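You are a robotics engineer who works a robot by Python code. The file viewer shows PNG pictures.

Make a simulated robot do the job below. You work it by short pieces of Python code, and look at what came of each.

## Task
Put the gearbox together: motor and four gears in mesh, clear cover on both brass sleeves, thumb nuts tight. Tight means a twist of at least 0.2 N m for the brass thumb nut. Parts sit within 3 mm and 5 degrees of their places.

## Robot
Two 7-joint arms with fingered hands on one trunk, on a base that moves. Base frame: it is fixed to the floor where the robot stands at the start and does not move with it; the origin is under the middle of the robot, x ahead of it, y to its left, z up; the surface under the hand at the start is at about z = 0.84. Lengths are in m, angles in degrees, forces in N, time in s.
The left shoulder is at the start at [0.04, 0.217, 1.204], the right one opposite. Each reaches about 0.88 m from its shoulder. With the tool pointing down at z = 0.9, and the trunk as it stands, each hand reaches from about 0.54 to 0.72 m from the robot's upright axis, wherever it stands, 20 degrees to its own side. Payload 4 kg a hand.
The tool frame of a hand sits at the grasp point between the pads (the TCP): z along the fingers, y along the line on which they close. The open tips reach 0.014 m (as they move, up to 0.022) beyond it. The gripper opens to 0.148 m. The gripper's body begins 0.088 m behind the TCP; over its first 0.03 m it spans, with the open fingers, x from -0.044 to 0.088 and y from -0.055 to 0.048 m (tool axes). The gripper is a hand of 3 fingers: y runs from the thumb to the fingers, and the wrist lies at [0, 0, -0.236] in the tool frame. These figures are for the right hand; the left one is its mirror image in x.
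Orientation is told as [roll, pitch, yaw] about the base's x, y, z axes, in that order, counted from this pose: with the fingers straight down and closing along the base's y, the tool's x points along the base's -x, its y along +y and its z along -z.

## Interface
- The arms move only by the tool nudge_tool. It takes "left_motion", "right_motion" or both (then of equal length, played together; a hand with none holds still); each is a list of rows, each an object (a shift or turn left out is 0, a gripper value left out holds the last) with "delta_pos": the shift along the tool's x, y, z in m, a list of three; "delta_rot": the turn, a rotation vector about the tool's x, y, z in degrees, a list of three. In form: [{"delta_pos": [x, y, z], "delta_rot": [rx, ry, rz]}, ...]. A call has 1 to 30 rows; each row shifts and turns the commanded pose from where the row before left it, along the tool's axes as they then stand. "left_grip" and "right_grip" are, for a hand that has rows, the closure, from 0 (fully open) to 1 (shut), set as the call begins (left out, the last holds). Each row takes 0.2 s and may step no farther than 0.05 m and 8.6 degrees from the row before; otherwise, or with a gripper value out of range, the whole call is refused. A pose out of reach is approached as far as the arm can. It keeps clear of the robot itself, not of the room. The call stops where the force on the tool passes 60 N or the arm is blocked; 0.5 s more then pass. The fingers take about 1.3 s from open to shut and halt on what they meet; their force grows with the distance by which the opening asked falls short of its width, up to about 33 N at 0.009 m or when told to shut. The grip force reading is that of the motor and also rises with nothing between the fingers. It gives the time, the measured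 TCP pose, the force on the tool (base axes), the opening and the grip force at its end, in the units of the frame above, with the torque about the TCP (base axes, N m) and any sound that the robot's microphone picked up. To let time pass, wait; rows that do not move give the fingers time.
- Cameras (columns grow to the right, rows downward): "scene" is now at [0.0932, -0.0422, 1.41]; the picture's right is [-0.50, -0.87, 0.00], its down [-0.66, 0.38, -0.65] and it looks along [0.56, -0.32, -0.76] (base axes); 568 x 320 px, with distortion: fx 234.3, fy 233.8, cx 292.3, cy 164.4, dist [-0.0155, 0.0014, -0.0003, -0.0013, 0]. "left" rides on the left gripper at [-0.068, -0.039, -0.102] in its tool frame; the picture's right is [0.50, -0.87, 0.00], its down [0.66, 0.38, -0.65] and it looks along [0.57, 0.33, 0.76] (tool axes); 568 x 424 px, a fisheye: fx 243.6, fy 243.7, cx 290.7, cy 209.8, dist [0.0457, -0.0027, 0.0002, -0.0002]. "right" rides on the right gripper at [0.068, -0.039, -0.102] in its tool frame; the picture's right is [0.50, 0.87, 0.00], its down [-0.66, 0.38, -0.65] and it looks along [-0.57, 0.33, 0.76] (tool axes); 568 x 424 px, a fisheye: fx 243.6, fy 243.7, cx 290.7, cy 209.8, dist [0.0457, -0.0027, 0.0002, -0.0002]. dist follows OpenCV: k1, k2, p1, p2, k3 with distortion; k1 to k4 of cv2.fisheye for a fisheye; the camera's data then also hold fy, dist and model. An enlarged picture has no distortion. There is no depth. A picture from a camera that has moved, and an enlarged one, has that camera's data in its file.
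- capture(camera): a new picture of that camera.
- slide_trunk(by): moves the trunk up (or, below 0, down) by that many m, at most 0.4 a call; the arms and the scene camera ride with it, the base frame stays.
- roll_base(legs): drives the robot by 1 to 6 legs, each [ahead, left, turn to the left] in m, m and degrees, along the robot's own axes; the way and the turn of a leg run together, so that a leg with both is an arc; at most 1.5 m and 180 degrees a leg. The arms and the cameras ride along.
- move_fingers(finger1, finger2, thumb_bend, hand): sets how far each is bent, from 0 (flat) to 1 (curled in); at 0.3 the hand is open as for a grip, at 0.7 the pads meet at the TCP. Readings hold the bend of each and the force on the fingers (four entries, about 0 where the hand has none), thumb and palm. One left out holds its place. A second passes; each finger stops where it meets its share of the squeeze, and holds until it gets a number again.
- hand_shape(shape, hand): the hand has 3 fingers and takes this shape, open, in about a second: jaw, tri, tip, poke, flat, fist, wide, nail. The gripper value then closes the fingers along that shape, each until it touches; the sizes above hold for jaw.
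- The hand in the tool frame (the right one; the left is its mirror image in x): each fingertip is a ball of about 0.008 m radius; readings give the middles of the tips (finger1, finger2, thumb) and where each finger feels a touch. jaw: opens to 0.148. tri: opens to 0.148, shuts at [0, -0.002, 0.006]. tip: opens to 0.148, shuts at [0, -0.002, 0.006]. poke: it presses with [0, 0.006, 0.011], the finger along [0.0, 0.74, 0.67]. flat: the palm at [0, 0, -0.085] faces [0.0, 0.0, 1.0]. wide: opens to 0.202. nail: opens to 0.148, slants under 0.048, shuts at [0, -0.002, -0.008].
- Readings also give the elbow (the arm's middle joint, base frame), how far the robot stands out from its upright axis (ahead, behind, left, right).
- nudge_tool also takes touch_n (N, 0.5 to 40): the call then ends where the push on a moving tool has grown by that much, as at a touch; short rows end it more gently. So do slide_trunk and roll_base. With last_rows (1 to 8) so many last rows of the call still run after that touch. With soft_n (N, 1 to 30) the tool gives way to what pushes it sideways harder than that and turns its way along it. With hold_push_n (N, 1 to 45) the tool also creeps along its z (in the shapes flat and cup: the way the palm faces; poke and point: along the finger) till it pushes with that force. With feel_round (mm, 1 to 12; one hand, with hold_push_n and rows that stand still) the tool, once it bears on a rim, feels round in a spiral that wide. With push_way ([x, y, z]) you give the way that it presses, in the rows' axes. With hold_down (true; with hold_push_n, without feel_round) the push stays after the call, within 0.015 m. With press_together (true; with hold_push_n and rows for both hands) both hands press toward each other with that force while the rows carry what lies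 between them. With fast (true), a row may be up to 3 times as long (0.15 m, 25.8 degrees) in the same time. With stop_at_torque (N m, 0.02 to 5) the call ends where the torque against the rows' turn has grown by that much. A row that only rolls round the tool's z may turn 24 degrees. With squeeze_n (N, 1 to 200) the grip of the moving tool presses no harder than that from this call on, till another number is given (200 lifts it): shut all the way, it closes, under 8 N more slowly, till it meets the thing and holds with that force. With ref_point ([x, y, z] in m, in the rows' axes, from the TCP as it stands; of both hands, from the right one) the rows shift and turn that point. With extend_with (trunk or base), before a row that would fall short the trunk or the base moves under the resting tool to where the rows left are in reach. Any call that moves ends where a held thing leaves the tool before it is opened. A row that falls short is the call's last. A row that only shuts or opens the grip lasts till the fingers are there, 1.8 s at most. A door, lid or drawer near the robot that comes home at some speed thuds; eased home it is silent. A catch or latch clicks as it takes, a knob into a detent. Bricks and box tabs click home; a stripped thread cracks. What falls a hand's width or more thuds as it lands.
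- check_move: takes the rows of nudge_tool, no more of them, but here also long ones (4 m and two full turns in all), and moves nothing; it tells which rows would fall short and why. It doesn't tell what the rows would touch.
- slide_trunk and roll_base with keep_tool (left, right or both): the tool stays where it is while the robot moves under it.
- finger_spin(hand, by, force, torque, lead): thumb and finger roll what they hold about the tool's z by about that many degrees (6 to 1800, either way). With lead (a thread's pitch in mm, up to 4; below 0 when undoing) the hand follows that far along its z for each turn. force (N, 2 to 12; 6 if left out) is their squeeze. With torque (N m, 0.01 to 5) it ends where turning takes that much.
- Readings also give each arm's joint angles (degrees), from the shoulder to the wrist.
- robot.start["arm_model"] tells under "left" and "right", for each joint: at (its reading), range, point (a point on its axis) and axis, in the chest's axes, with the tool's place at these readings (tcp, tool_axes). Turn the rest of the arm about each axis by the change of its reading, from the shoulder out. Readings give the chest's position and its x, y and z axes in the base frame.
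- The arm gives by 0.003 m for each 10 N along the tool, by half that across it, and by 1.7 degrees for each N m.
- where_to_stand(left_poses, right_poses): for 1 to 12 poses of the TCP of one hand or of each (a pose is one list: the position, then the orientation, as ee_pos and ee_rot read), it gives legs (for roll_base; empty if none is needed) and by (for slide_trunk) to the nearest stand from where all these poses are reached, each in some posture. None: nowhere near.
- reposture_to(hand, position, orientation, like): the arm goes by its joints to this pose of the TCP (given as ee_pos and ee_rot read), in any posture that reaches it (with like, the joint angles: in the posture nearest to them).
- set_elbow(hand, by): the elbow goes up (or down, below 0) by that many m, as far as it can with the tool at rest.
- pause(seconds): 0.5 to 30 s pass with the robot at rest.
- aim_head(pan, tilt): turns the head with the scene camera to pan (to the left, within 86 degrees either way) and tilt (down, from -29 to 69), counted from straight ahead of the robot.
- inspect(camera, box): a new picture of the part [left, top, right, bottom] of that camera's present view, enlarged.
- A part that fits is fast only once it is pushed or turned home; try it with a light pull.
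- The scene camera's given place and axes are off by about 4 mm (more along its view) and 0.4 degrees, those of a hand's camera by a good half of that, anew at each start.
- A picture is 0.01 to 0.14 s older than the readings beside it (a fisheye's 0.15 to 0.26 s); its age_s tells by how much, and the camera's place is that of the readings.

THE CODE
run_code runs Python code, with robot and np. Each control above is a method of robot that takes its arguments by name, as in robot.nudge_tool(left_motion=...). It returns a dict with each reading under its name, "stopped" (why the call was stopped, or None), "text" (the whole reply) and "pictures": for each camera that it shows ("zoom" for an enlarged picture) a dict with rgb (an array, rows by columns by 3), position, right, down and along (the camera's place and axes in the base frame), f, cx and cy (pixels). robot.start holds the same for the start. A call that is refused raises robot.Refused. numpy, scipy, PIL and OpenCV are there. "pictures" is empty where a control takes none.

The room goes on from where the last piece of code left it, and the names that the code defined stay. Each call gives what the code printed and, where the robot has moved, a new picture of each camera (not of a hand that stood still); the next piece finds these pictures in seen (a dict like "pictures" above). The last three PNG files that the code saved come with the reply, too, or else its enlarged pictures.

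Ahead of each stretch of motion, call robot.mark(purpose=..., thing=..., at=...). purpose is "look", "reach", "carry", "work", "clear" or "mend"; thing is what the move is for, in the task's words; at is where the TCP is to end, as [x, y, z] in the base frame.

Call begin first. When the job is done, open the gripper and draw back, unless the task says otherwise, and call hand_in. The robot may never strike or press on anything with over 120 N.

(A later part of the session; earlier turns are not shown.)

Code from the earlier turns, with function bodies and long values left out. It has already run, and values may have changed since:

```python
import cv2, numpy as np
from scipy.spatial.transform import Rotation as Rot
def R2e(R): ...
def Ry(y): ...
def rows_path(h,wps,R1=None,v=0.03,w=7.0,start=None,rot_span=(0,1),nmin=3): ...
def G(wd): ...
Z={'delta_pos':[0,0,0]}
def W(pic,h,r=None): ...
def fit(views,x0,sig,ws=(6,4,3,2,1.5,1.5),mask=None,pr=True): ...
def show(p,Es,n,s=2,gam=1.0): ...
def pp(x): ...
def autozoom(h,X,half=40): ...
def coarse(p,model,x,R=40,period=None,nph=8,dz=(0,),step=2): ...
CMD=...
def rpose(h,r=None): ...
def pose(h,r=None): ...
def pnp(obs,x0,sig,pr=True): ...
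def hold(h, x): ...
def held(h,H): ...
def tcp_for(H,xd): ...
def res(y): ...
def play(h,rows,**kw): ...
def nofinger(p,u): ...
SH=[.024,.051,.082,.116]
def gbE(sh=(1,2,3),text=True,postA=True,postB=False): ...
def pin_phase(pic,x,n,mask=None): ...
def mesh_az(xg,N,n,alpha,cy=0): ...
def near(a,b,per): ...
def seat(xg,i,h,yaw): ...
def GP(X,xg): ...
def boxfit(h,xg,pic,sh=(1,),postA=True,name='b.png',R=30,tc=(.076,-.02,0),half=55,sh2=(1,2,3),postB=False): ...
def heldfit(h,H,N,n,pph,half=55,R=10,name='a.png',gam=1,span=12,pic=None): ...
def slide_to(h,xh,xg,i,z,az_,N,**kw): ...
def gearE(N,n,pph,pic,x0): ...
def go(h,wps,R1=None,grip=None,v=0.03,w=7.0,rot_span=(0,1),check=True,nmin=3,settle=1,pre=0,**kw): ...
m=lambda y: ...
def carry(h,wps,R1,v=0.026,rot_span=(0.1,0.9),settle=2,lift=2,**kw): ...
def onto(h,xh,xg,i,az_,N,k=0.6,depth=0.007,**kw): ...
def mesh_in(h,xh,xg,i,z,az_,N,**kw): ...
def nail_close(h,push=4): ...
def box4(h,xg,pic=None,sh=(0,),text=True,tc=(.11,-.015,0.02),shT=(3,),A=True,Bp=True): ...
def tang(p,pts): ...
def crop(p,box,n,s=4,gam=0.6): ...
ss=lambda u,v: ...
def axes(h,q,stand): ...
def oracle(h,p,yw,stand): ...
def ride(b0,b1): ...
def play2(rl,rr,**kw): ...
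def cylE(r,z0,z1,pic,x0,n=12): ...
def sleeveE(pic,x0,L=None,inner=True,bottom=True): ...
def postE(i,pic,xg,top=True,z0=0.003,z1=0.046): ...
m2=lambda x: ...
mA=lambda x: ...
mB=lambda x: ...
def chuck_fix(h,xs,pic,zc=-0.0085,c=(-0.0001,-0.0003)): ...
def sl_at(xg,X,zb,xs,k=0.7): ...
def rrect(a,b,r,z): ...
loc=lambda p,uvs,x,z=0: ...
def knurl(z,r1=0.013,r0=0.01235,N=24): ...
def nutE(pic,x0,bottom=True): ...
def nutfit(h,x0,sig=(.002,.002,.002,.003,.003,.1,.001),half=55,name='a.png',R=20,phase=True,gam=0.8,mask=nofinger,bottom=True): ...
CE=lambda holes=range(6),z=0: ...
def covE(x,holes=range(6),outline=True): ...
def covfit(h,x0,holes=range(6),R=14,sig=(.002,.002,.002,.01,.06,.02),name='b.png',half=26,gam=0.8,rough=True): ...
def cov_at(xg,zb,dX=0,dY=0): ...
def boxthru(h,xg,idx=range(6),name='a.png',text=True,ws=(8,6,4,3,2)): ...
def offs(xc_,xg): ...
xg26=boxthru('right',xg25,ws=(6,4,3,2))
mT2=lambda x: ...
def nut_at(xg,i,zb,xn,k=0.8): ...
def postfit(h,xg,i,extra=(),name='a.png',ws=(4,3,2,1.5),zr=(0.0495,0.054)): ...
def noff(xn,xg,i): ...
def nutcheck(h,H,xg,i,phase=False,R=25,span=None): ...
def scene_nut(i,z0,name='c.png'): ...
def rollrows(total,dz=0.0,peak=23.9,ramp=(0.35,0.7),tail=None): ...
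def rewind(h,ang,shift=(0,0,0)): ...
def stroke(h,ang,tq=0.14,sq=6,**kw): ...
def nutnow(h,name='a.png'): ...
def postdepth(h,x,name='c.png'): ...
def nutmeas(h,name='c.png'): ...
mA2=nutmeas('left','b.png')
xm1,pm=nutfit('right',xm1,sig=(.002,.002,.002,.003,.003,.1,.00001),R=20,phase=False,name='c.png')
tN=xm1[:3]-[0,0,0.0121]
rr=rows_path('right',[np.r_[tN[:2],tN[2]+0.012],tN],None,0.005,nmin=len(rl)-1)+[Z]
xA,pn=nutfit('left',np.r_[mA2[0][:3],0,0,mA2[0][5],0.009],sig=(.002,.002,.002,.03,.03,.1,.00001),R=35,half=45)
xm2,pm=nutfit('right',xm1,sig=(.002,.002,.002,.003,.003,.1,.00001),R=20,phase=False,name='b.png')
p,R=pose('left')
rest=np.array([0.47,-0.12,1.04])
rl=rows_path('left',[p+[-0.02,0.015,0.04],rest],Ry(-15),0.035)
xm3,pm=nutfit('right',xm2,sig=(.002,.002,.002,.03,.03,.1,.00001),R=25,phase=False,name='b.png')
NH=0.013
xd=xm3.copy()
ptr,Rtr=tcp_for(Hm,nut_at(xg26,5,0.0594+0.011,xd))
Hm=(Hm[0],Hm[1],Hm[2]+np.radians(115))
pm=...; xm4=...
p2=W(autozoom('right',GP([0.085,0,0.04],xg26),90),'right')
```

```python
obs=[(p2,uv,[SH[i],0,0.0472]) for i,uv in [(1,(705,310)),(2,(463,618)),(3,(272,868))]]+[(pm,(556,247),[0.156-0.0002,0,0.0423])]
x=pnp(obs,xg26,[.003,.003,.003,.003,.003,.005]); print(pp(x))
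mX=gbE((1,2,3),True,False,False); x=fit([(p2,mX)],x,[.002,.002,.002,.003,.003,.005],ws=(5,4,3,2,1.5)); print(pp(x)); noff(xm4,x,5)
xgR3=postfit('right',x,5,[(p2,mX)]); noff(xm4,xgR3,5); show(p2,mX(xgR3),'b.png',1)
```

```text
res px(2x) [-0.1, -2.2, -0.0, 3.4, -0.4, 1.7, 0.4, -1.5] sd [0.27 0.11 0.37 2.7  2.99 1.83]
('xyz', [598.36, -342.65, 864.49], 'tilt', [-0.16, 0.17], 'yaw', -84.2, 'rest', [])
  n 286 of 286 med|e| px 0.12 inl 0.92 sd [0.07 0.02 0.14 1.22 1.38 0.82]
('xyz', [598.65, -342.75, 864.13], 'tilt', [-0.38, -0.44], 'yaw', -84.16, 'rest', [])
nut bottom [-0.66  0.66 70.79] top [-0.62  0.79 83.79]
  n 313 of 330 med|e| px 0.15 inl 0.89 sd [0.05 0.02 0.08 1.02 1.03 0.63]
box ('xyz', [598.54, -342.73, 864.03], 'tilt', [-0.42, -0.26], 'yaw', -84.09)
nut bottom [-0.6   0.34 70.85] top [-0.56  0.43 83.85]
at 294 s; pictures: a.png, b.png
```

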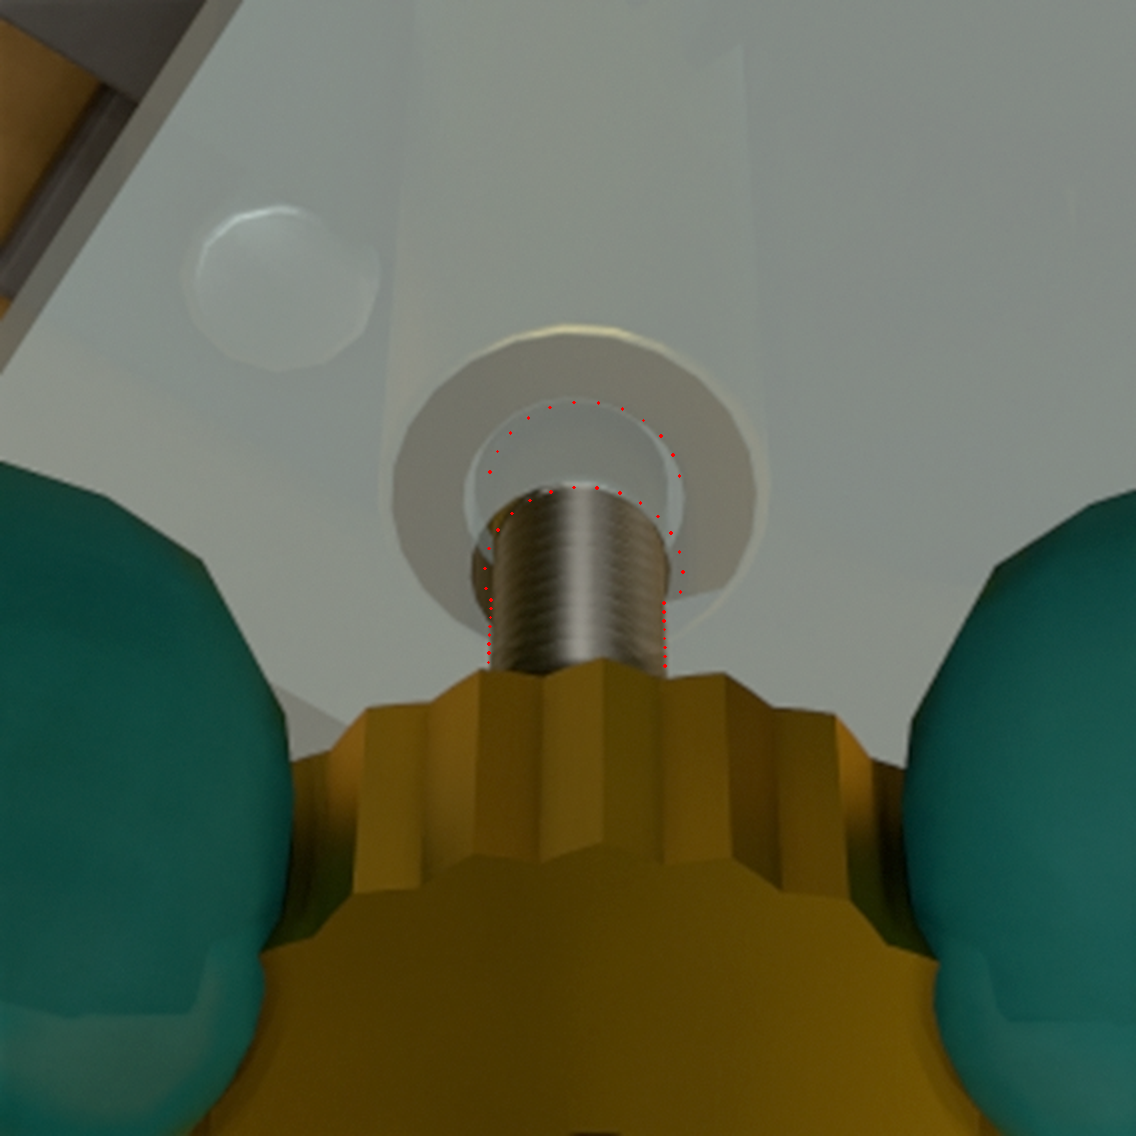

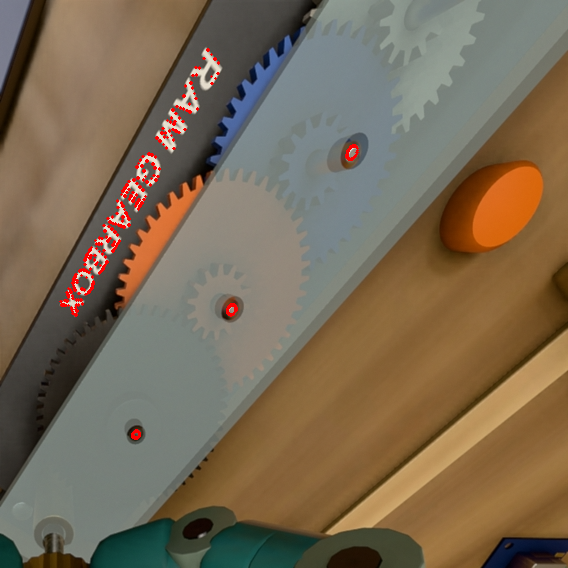

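```python
Hm=hold('right',xm4[:6]); p,R=pose('right')
d=GP([0.156,0,0.0625],xgR3)-GP([0,0,-NH],xm4); d2=GP([0.156,0,0.0515],xgR3)-GP([0,0,-NH],xm4); print(d*1000,d2*1000)
z_before=rpose('right')[0][2]
r=go('right',[p+d,p+d2],v=0.002,touch_n=2,settle=0)
if r['stopped']: CMD['right']=(np.r_[CMD['right'][0][:2],p[2]+rpose('right')[0][2]-z_before],CMD['right'][1])
xm5,pm=nutfit('right',np.r_[held('right',Hm),0.009],sig=(.002,.002,.002,.03,.03,.1,.00001),phase=False,R=20,half=60)
def boxR(xg,name='b.png'):
    p2=W(autozoom('right',GP([0.085,0,0.04],xg),90),'right'); x=coarse(p2,mX,xg,16,step=1); x=fit([(p2,mX)],x,[.002,.002,.002,.002,.002,.004],ws=(6,4,3,2,1.5),mask=nofinger); show(p2,mX(x),name,1); print('box',pp(x)[:6]); return x
xgR4=boxR(xgR3); noff(xm5,xgR4,5)
```

```text
[-0.2407 -0.6925 -8.3454] [ -0.1909  -0.7727 -19.345 ]
right t 297.4 stop: stopped in row 13 (right hand): the force on the tool changed by as much as was asked; the commanded pose now lies on the row's line, as far along as the tool got | pos [0.6169, -0.5, 0.9167] rot [0.1, 0.3, -79.7] F [0.8, 0.7, 0.2] M [0.01, 0.01, 0.01] w 0.0226 gf 7.9
   tips [[0.0161, 0.008, -0.0086], [-0.0147, 0.0078, -0.0094], [0.0001, -0.02, -0.0087]] ff [6.7, 6.0, 0.0, 0.1, 5.8, 0.0] q [87.6, 62.5, -114.1, 113.4, -124.4, 78.2, -135.6]
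    ['right_touch: [[0.0119, 0.0047, -0.0088], [-0.0098, 0.0058, -0.0099], [0.0015, -0.0139, -0.0091]]', "right joints allow a turn about the tool's z of: [340.0, -40.0]"]
   cmd [ 0.6161 -0.4982  0.9173] [  0.   0. -80.] read-cmd mm [ 0.8 -1.8 -0.6]
   stopped on the line at [ 0.6161 -0.4982  0.9173] [  0.   0. -80.]
  n 102 of 163 med|e| px 0.16 inl 0.96 sd [0.04 0.04 0.08 2.65 2.79 2.3  0.01]
nut ('xyz', [614.23, -497.25, 931.29], 'tilt', [-0.83, -0.25], 'yaw', 129.88, 'rest', [9.0]) in tool [  1.29  -1.69 -12.4 ]
  n 284 of 286 med|e| px 0.11 inl 0.91 sd [0.06 0.02 0.13 1.3  1.22 0.75]
box ('xyz', [598.63, -342.88, 864.7], 'tilt', [-0.35, -0.41], 'yaw', -84.14)
nut bottom [-0.28  0.15 52.53] top [-0.39  0.19 65.53]
at 297 s; pictures: scene, right, a.png, b.png
```

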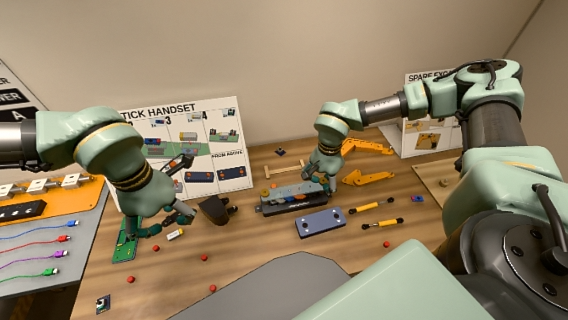

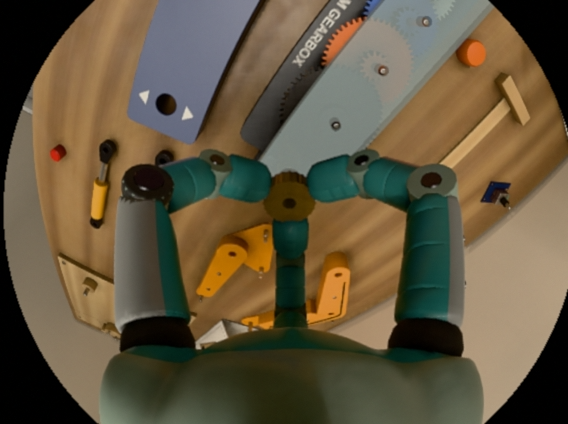

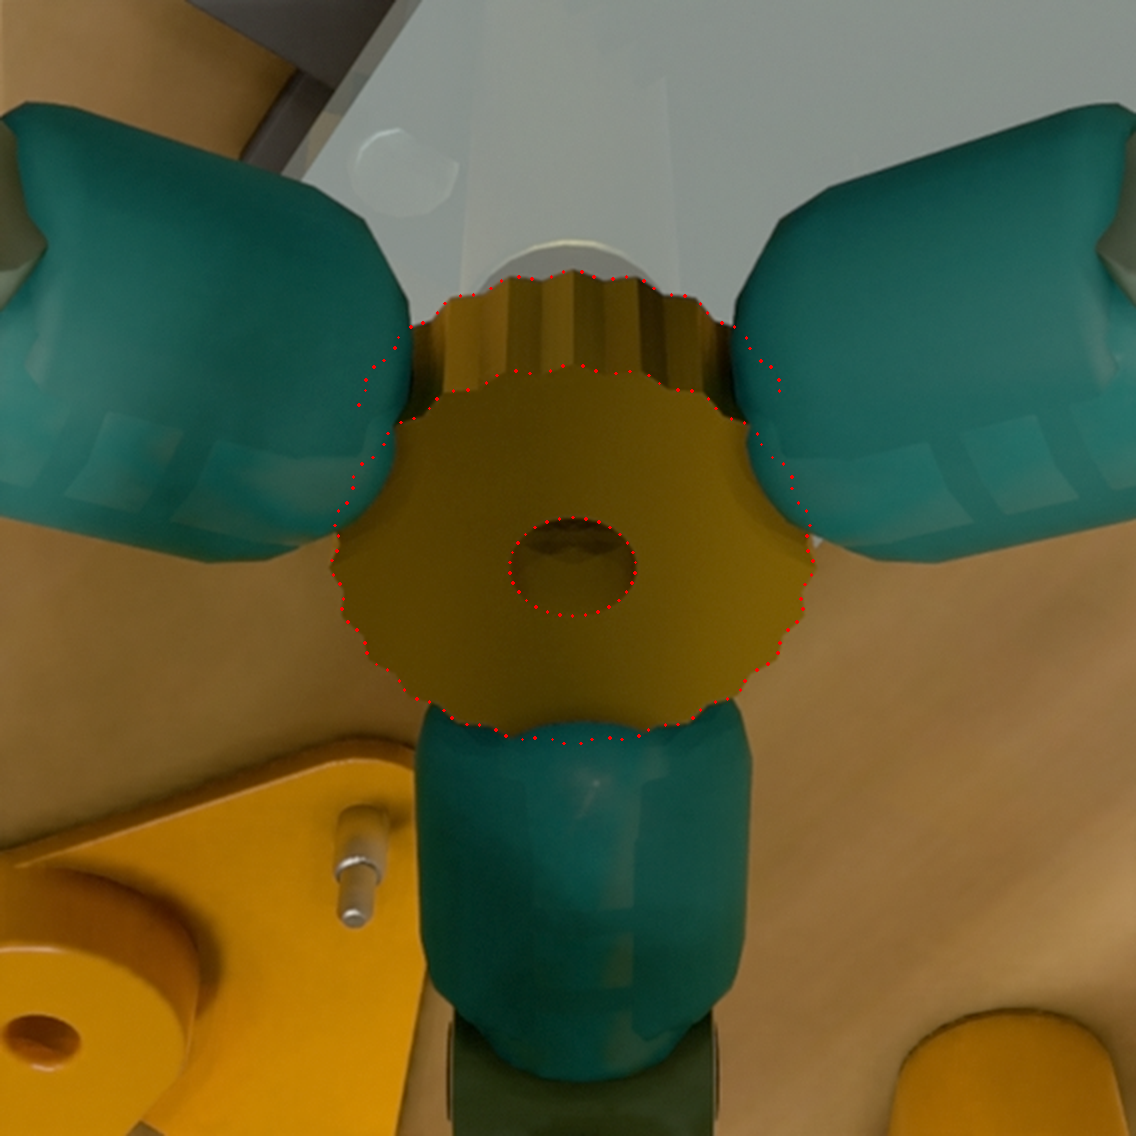

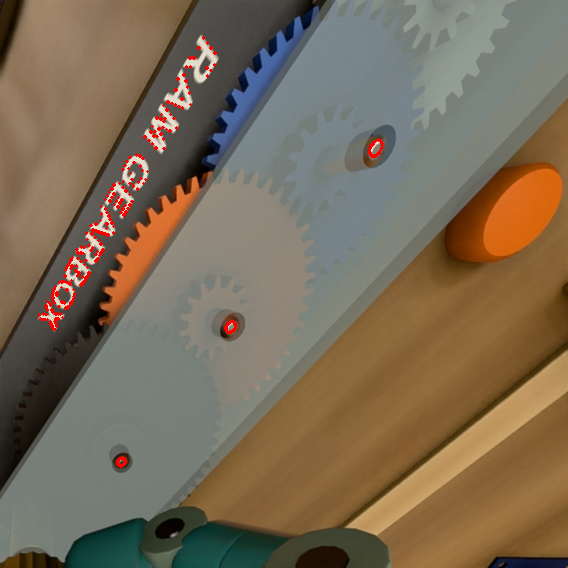

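```python
def about(rows,e):
    out=[]
    for w in rows:
        Rz=Rot.from_rotvec(w.get('delta_rot',[0,0,0]),degrees=True).as_matrix(); ee=np.r_[e,0]
        out.append({'delta_rot':w.get('delta_rot',[0,0,0]),'delta_pos':(np.array(w.get('delta_pos',[0,0,0.]))+ee-Rz@ee).tolist()})
    return out
robot.mark(purpose='work',thing='brass thumb nut',at=(rpose('right')[0]-[0,0,0.004]).tolist())
rows=[{'delta_pos':[0,0,0.0004]}]+about(rollrows(292,dz=0.0008),(0.0009,-0.0013))
print(robot.check_move(right_motion=rows)['text'][:200])
try: r=play('right',rows,squeeze_n=6,stop_at_torque=0.12)
except robot.Refused as e_: print('REFUSED',e_)
xm6=nutnow('right')
```

```text
every row is in reach
right fingertips at the last pose, as now bent (base frame): [[0.603, -0.487, 0.926], [0.633, -0.493, 0.926], [0.613, -0.518, 0.926]]
right t 301.2 stop: None | pos [0.618, -0.4985, 0.9169] rot [0.1, -0.2, -11.6] F [-0.6, 0.4, 0.3] M [0.0, 0.01, -0.01] w 0.0229 gf 4.2
   tips [[0.0169, 0.0092, -0.0082], [-0.0165, 0.0095, -0.0074], [0.0003, -0.0199, -0.0092]] ff [4.0, 2.2, 0.0, 0.0, 3.7, 0.0] q [52.3, 62.2, -67.1, 113.5, -142.8, 104.3, 140.2]
    ['right_touch: [[0.0123, 0.0046, -0.0092], [-0.0097, 0.0049, -0.0078], [0.0009, -0.013, -0.0082]]', "right joints allow a turn about the tool's z of: [50.0, -330.0]"]
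   cmd [ 0.6158 -0.4965  0.9177] [ -0.   0. -12.] read-cmd mm [ 2.2 -2.  -0.8]
  n 100 of 163 med|e| px 0.16 inl 0.93 sd [0.05 0.02 0.08 3.23 2.89 2.52 0.01]
nut ('xyz', [614.21, -497.75, 929.61], 'tilt', [-0.1, -0.17], 'yaw', 4.51, 'rest', [9.0]) in tool [  1.31  -1.58 -11.93]
at 301 s; pictures: scene, right, a.png
```

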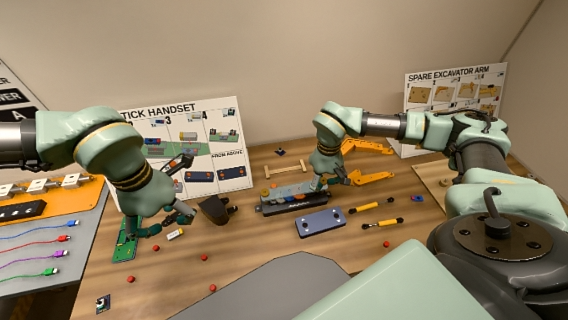

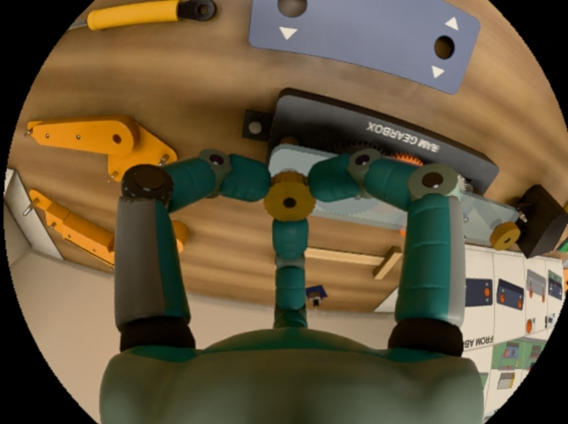

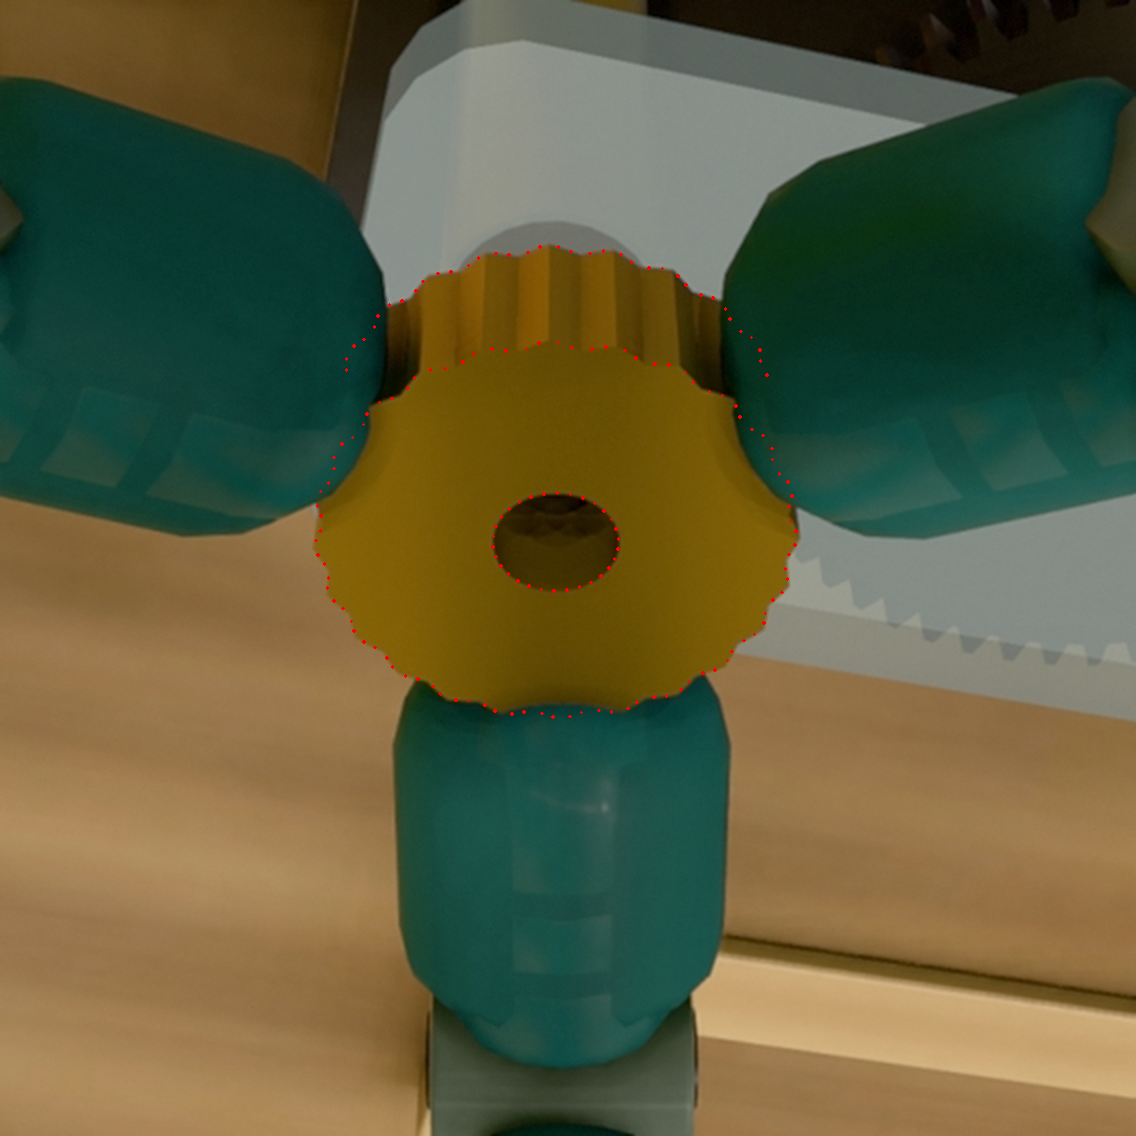

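```python
for k_ in range(3):
    r=rewind('right',318,(-0.00115,-0.00108,-0.0003) if k_==0 else (0,0,0)); x=nutnow('right','b.png')
    r=stroke('right',318,tq=0.1); x=nutnow('right')
    if r['stopped']: break
mB0=nutmeas('right')
```

```text
right t 306.4 stop: None | pos [0.6158, -0.4983, 0.9158] rot [0.3, 0.2, -53.6] F [-0.6, 0.4, 0.3] M [-0.03, 0.02, -0.02] w 0.0338 gf 0.1
   tips [[0.0221, 0.0128, -0.0083], [-0.0222, 0.0128, -0.008], [-0.0002, -0.0258, -0.0077]] ff [0.0, 0.0, 0.0, 0.1, 0.1, 0.0] q [89.3, 61.6, -117.2, 113.2, -123.5, 75.9, -160.2]
    ["right joints allow a turn about the tool's z of: [360.0, -20.0]"]
   cmd [ 0.6147 -0.4976  0.9174] [  0.   0. -54.] read-cmd mm [ 1.1 -0.7 -1.6]
  n 144 of 163 med|e| px 0.16 inl 0.97 sd [0.07 0.03 0.09 2.03 2.4  1.72 0.05]
nut ('xyz', [613.95, -497.27, 930.59], 'tilt', [-0.55, 0.05], 'yaw', 4.69, 'rest', [8.82]) in tool [  0.66  -0.42 -13.2 ]
right t 311.4 stop: None | pos [0.6159, -0.4986, 0.9157] rot [0.3, -0.2, -11.8] F [-0.4, 0.4, 0.6] M [0.02, 0.02, 0.04] w 0.0228 gf 3.9
   tips [[0.0162, 0.0096, -0.0079], [-0.0153, 0.0093, -0.0085], [0.0002, -0.02, -0.0086]] ff [3.1, 3.9, 0.1, 0.0, 3.1, 0.0] q [51.9, 62.3, -66.9, 113.6, -142.9, 103.9, 140.6]
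    ['right_touch: [[0.0117, 0.0062, -0.0076], [-0.011, 0.0063, -0.0093], [0.0008, -0.0126, -0.0093]]', "right joints allow a turn about the tool's z of: [50.0, -330.0]"]
   cmd [ 0.6147 -0.4976  0.9165] [ -0.   0. -12.] read-cmd mm [ 1.2 -1.  -0.8]
  n 107 of 163 med|e| px 0.18 inl 0.95 sd [0.06 0.02 0.08 2.88 2.31 2.25 0.01]
nut ('xyz', [613.7, -497.98, 929.32], 'tilt', [-0.18, -0.18], 'yaw', 4.36, 'rest', [9.0]) in tool [  0.87  -0.61 -12.81]
right t 316.4 stop: None | pos [0.6161, -0.499, 0.9154] rot [0.0, 0.2, -53.7] F [0.4, 0.6, 0.6] M [0.01, 0.01, 0.0] w 0.0347 gf 0.1
   tips [[0.0226, 0.0133, -0.0092], [-0.0215, 0.0131, -0.0079], [0.0004, -0.025, -0.0083]] ff [0.1, 0.0, 0.1, 0.0, 0.0, 0.1] q [89.8, 61.7, -117.4, 113.3, -123.4, 76.1, -160.2]
    ["right joints allow a turn about the tool's z of: [360.0, -20.0]"]
   cmd [ 0.6147 -0.4976  0.9165] [  0.   0. -54.] read-cmd mm [ 1.4 -1.4 -1.1]
  n 143 of 163 med|e| px 0.14 inl 0.99 sd [0.06 0.03 0.09 2.02 2.35 1.74 0.04]
nut ('xyz', [613.19, -497.14, 929.87], 'tilt', [-0.41, -0.06], 'yaw', 4.9, 'rest', [8.85]) in tool [  1.22  -0.96 -13.36]
right t 321.6 stop: None | pos [0.6166, -0.4991, 0.9133] rot [0.4, 0.0, -11.6] F [-1.2, 1.5, 0.4] M [0.0, -0.01, 0.02] w 0.0227 gf 6.0
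   tips [[0.0167, 0.0104, -0.0082], [-0.0163, 0.0091, -0.0087], [-0.0003, -0.0189, -0.0094]] ff [5.3, 3.8, 0.0, 0.1, 3.8, 0.0] q [50.5, 62.1, -65.4, 113.2, -143.3, 104.3, 139.6]
    ['right_touch: [[0.0112, 0.0059, -0.0075], [-0.0095, 0.0065, -0.0092], [0.0013, -0.0132, -0.0096]]', "right joints allow a turn about the tool's z of: [50.0, -330.0]"]
   cmd [ 0.6147 -0.4976  0.9156] [ -0.   0. -12.] read-cmd mm [ 1.9 -1.5 -2.3]
  n 106 of 163 med|e| px 0.16 inl 0.94 sd [0.06 0.02 0.07 2.86 2.59 2.32 0.01]
nut ('xyz', [613.68, -498.04, 928.92], 'tilt', [-0.39, -0.28], 'yaw', 3.88, 'rest', [9.0]) in tool [  0.88  -0.68 -13.3 ]
right t 326.6 stop: None | pos [0.6164, -0.4996, 0.9137] rot [0.3, 0.4, -53.7] F [0.3, 0.8, 0.5] M [0.01, 0.01, 0.01] w 0.0346 gf 0.0
   tips [[0.022, 0.0123, -0.0081], [-0.022, 0.0122, -0.0077], [0.0006, -0.0247, -0.0079]] ff [0.0, 0.0, 0.0, 0.1, 0.1, 0.0] q [89.9, 61.7, -117.8, 113.4, -123.4, 75.5, -159.8]
    ["right joints allow a turn about the tool's z of: [360.0, -20.0]"]
   cmd [ 0.6147 -0.4976  0.9156] [  0.   0. -54.] read-cmd mm [ 1.7 -2.  -1.9]
  n 144 of 163 med|e| px 0.18 inl 0.96 sd [0.07 0.03 0.09 2.13 2.38 1.83 0.05]
nut ('xyz', [613.84, -497.03, 928.79], 'tilt', [-0.64, 0.11], 'yaw', 4.71, 'rest', [8.85]) in tool [  0.92  -0.36 -13.17]
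right t 331.7 stop: None | pos [0.6157, -0.4975, 0.9127] rot [0.4, 0.0, -11.8] F [-0.6, 3.8, -0.5] M [-0.02, -0.02, 0.04] w 0.0235 gf 5.9
   tips [[0.0164, 0.009, -0.0087], [-0.0167, 0.0086, -0.0092], [0.0002, -0.0204, -0.0089]] ff [5.1, 4.0, 0.1, 0.1, 3.0, 0.1] q [51.0, 62.2, -66.5, 113.1, -142.8, 103.2, 140.4]
    ['right_touch: [[0.0121, 0.0055, -0.0092], [-0.0105, 0.0049, -0.0095], [0.001, -0.014, -0.0102]]', "right joints allow a turn about the tool's z of: [50.0, -330.0]"]
   cmd [ 0.6147 -0.4976  0.9147] [ -0.   0. -12.] read-cmd mm [ 1.   0.1 -2. ]
  n 107 of 163 med|e| px 0.18 inl 0.92 sd [0.05 0.02 0.07 2.91 2.69 2.38 0.01]
nut ('xyz', [613.74, -498.34, 928.23], 'tilt', [-0.42, -0.37], 'yaw', 4.34, 'rest', [9.0]) in tool [  0.76  -0.96 -13.5 ]
  n 104 of 163 med|e| px 0.18 inl 0.92 sd [0.06 0.02 0.07 3.02 2.91 2.51 0.01]
nut ('xyz', [613.73, -498.34, 928.25], 'tilt', [-0.46, -0.32], 'yaw', 4.33, 'rest', [9.0]) in tool [  0.76  -0.96 -13.51]
  post depth 2.254 phase 4.33
at 332 s; pictures: scene, right, b.png, a.png, c.png
```

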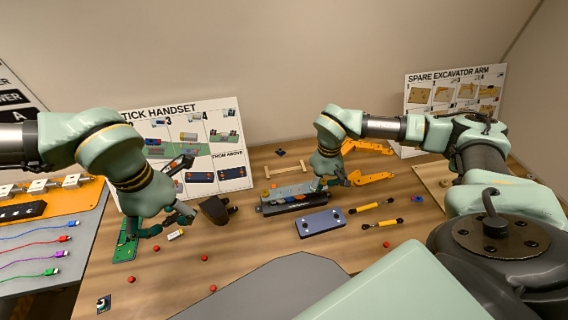

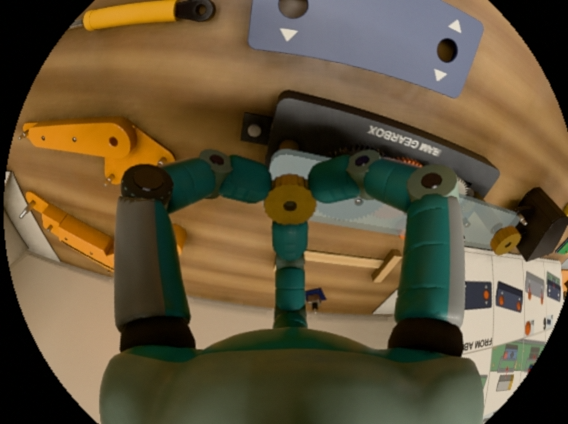

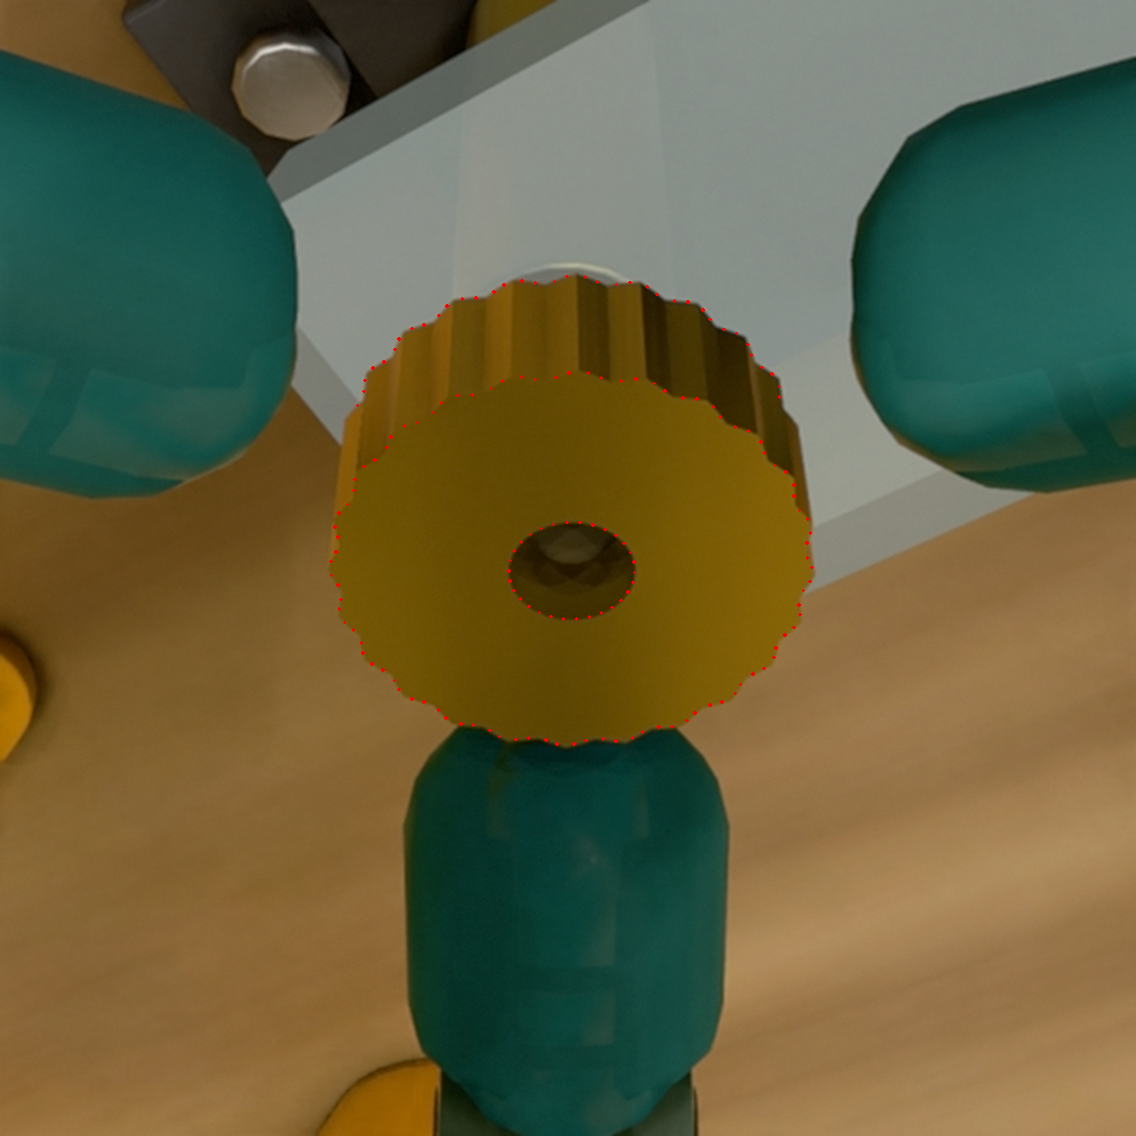

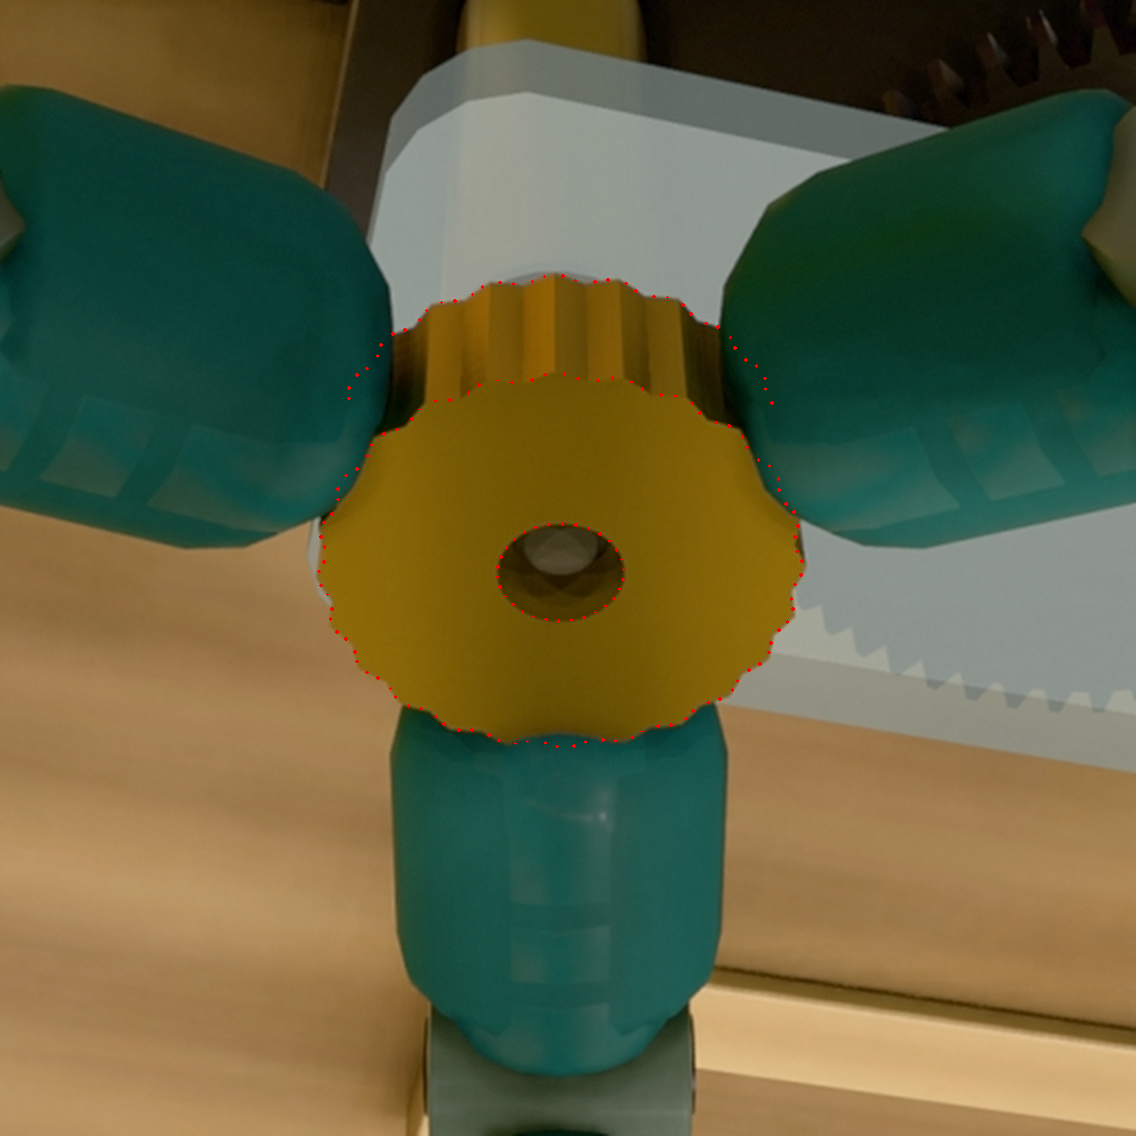

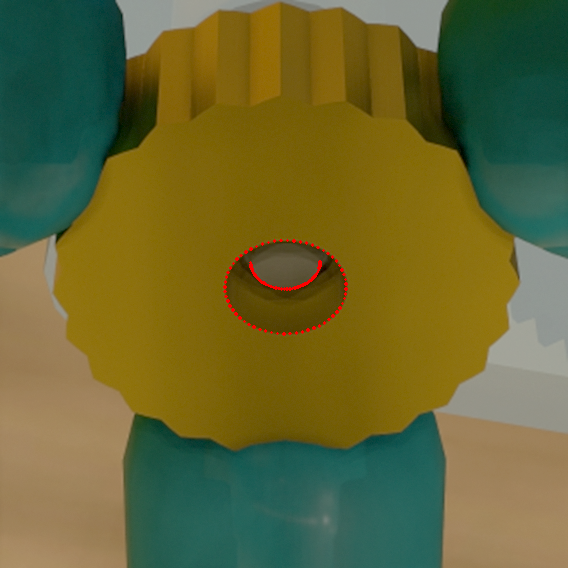

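```python
r=rewind('right',318,(0,0.0003,0.0010))
rows=[Z]*4+rollrows(185,dz=0.0005,tail=(0.7,))+[{'delta_rot':[0,0,10.],'delta_pos':[0,0,0.00002]}]*14; print(len(rows))
r=play('right',rows,right_grip=1.0,squeeze_n=6,stop_at_torque=0.1)
mB1=nutmeas('right')
```

```text
right t 336.7 stop: None | pos [0.6167, -0.4986, 0.913] rot [0.5, 0.2, -53.8] F [0.9, -0.2, 1.1] M [0.0, -0.02, -0.02] w 0.0338 gf 0.0
   tips [[0.0225, 0.0128, -0.0082], [-0.0225, 0.011, -0.0082], [0.0005, -0.0255, -0.008]] ff [0.0, 0.1, 0.1, 0.0, 0.0, 0.0] q [89.9, 61.7, -117.9, 113.5, -123.6, 75.6, -159.8]
    ["right joints allow a turn about the tool's z of: [360.0, -20.0]"]
   cmd [ 0.6147 -0.4973  0.9157] [  0.   0. -54.] read-cmd mm [ 2.  -1.3 -2.7]
27
right t 342.7 stop: stopped in row 23 (right hand): the torque grew by the amount asked; the commanded pose is now the measured one | pos [0.6152, -0.4988, 0.9128] rot [0.5, -0.2, 28.1] F [-2.1, 0.7, -0.2] M [0.0, -0.07, 0.12] w 0.0226 gf 5.9
   tips [[0.016, 0.0079, -0.0082], [-0.0145, 0.0099, -0.0078], [0.0004, -0.0186, -0.0089]] ff [4.6, 4.8, 0.1, 0.1, 3.6, 0.0] q [56.2, 63.2, -73.1, 113.4, -139.6, 99.7, 103.3]
    ['right_touch: [[0.0103, 0.0067, -0.0078], [-0.0109, 0.0071, -0.008], [0.0, -0.013, -0.0084]]', "right joints allow a turn about the tool's z of: [90.0, -290.0]"]
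   cmd [ 0.6147 -0.4973  0.915 ] [ -0.   0. -19.] read-cmd mm [ 0.5 -1.5 -2.2]
   stopped on the line at [ 0.6147 -0.4973  0.9151] [-0.  0. 28.]
  n 101 of 163 med|e| px 0.15 inl 0.92 sd [0.03 0.05 0.08 3.03 2.85 2.48 0.01]
nut ('xyz', [614.83, -498.07, 927.61], 'tilt', [-0.18, -0.32], 'yaw', 10.5, 'rest', [9.0]) in tool [  0.25  -0.79 -12.56]
  post depth 1.526 phase 10.5
at 343 s; pictures: scene, right, a.png, c.png
```

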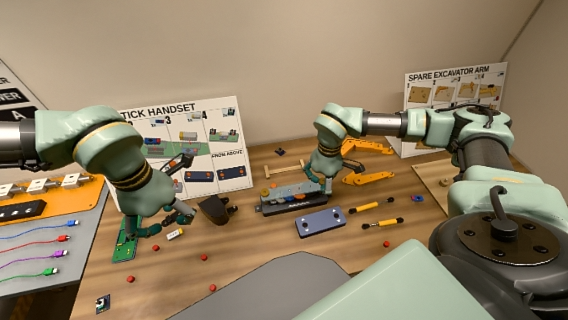

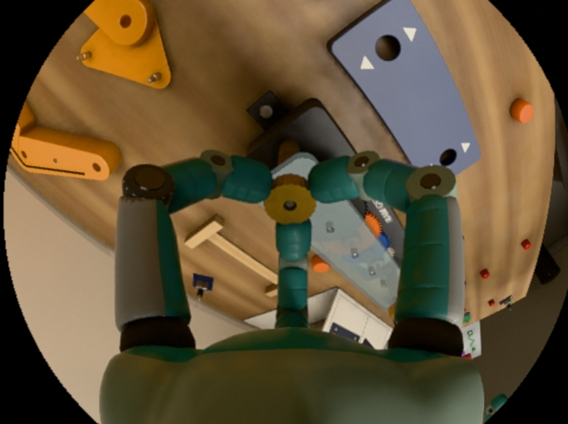

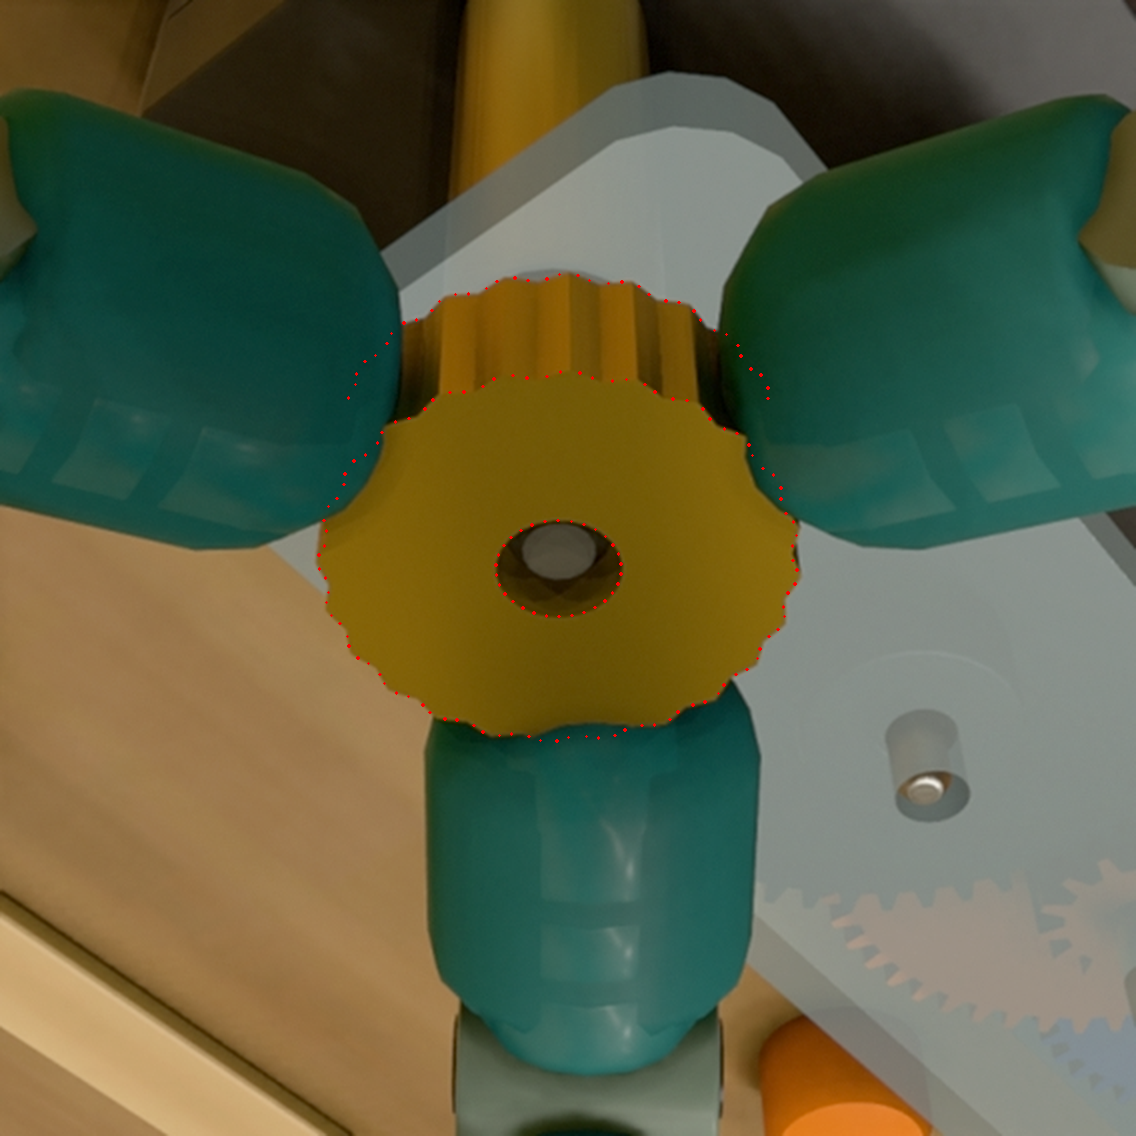

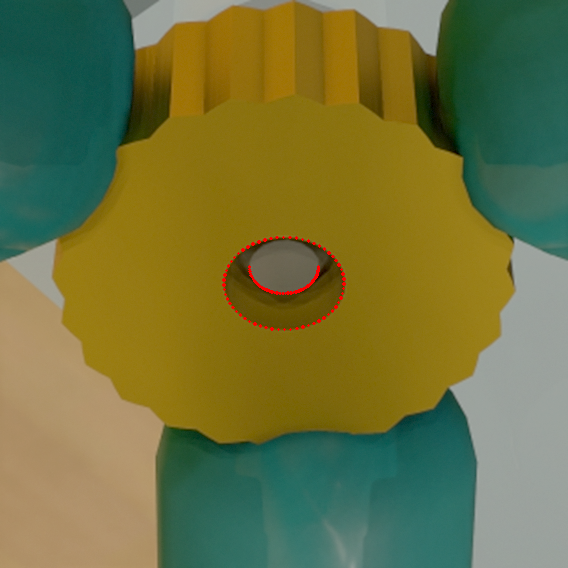

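```python
r=play('right',[Z]*6,right_grip=1.0,squeeze_n=200)
m0=r['right_moment'][2]; print('now',m0)
r=play('right',[{'delta_rot':[0,0,2.5]}]*26,stop_at_torque=float(np.clip(0.35-m0,0.15,0.33)))
mB2=nutmeas('right')
print([l for l in r['text'].split('\n') if not (l.startswith('left_') or l.startswith('right_'))][:4])
```

```text
right t 343.9 stop: None | pos [0.6136, -0.4995, 0.9116] rot [0.5, -0.2, 28.2] F [-1.7, -2.1, -0.4] M [0.01, -0.03, 0.12] w 0.0204 gf 33.0
   tips [[0.0134, 0.0087, -0.0089], [-0.0151, 0.0101, -0.0089], [0.0001, -0.0186, -0.01]] ff [26.4, 27.0, 0.0, 0.0, 27.6, 0.0] q [56.1, 63.2, -73.1, 113.4, -139.7, 99.6, 103.3]
    ['right_mean force: [-2.73, -0.09, -0.03]', 'right_touch: [[0.01, 0.0071, -0.0088], [-0.0113, 0.0068, -0.009], [-0.0001, -0.0134, -0.0102]]', "right joints allow a turn about the tool's z of: [90.0, -290.0]"]
   cmd [ 0.6147 -0.4973  0.9151] [-0.  0. 28.] read-cmd mm [-1.1 -2.2 -3.5]
now 0.12
right t 351.0 stop: stopped in row 23 (right hand): the torque grew by the amount asked; the commanded pose is now the measured one | pos [0.6172, -0.4978, 0.9123] rot [0.8, 0.2, -24.4] F [1.6, 2.8, -1.0] M [-0.03, 0.02, 0.25] w 0.0203 gf 33.3
   tips [[0.0138, 0.0095, -0.0092], [-0.013, 0.0083, -0.01], [0.0001, -0.0192, -0.0104]] ff [30.6, 23.8, 0.0, 0.0, 33.3, 0.0] q [48.3, 61.7, -62.2, 113.1, -144.5, 105.8, 150.9]
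    ['right_touch: [[0.011, 0.0076, -0.0089], [-0.0093, 0.0049, -0.0098], [0.0009, -0.0145, -0.0099]]', "right joints allow a turn about the tool's z of: [40.0, -350.0]"]
   cmd [ 0.6147 -0.4973  0.9151] [ -0.   0. -37.] read-cmd mm [ 2.5 -0.5 -2.8]
   stopped on the line at [ 0.6147 -0.4973  0.9151] [ -0.     0.   -24.38]
  n 96 of 163 med|e| px 0.16 inl 0.97 sd [0.06 0.01 0.08 3.25 2.71 2.79 0.01]
nut ('xyz', [612.31, -498.34, 928.05], 'tilt', [-0.78, -0.37], 'yaw', 0.1, 'rest', [9.0]) in tool [  1.71  -1.97 -13.  ]
  post depth 1.438 phase 0.1
['clock: 351.0', "right joints allow a turn about the tool's z of: [40.0, -350.0]", 'trunk travel left (down, up): [-0.461, 0.045]', 'robot x, y, heading: [0.1076, -0.3461, 23.0]']
at 351 s; pictures: scene, right, a.png, c.png
```

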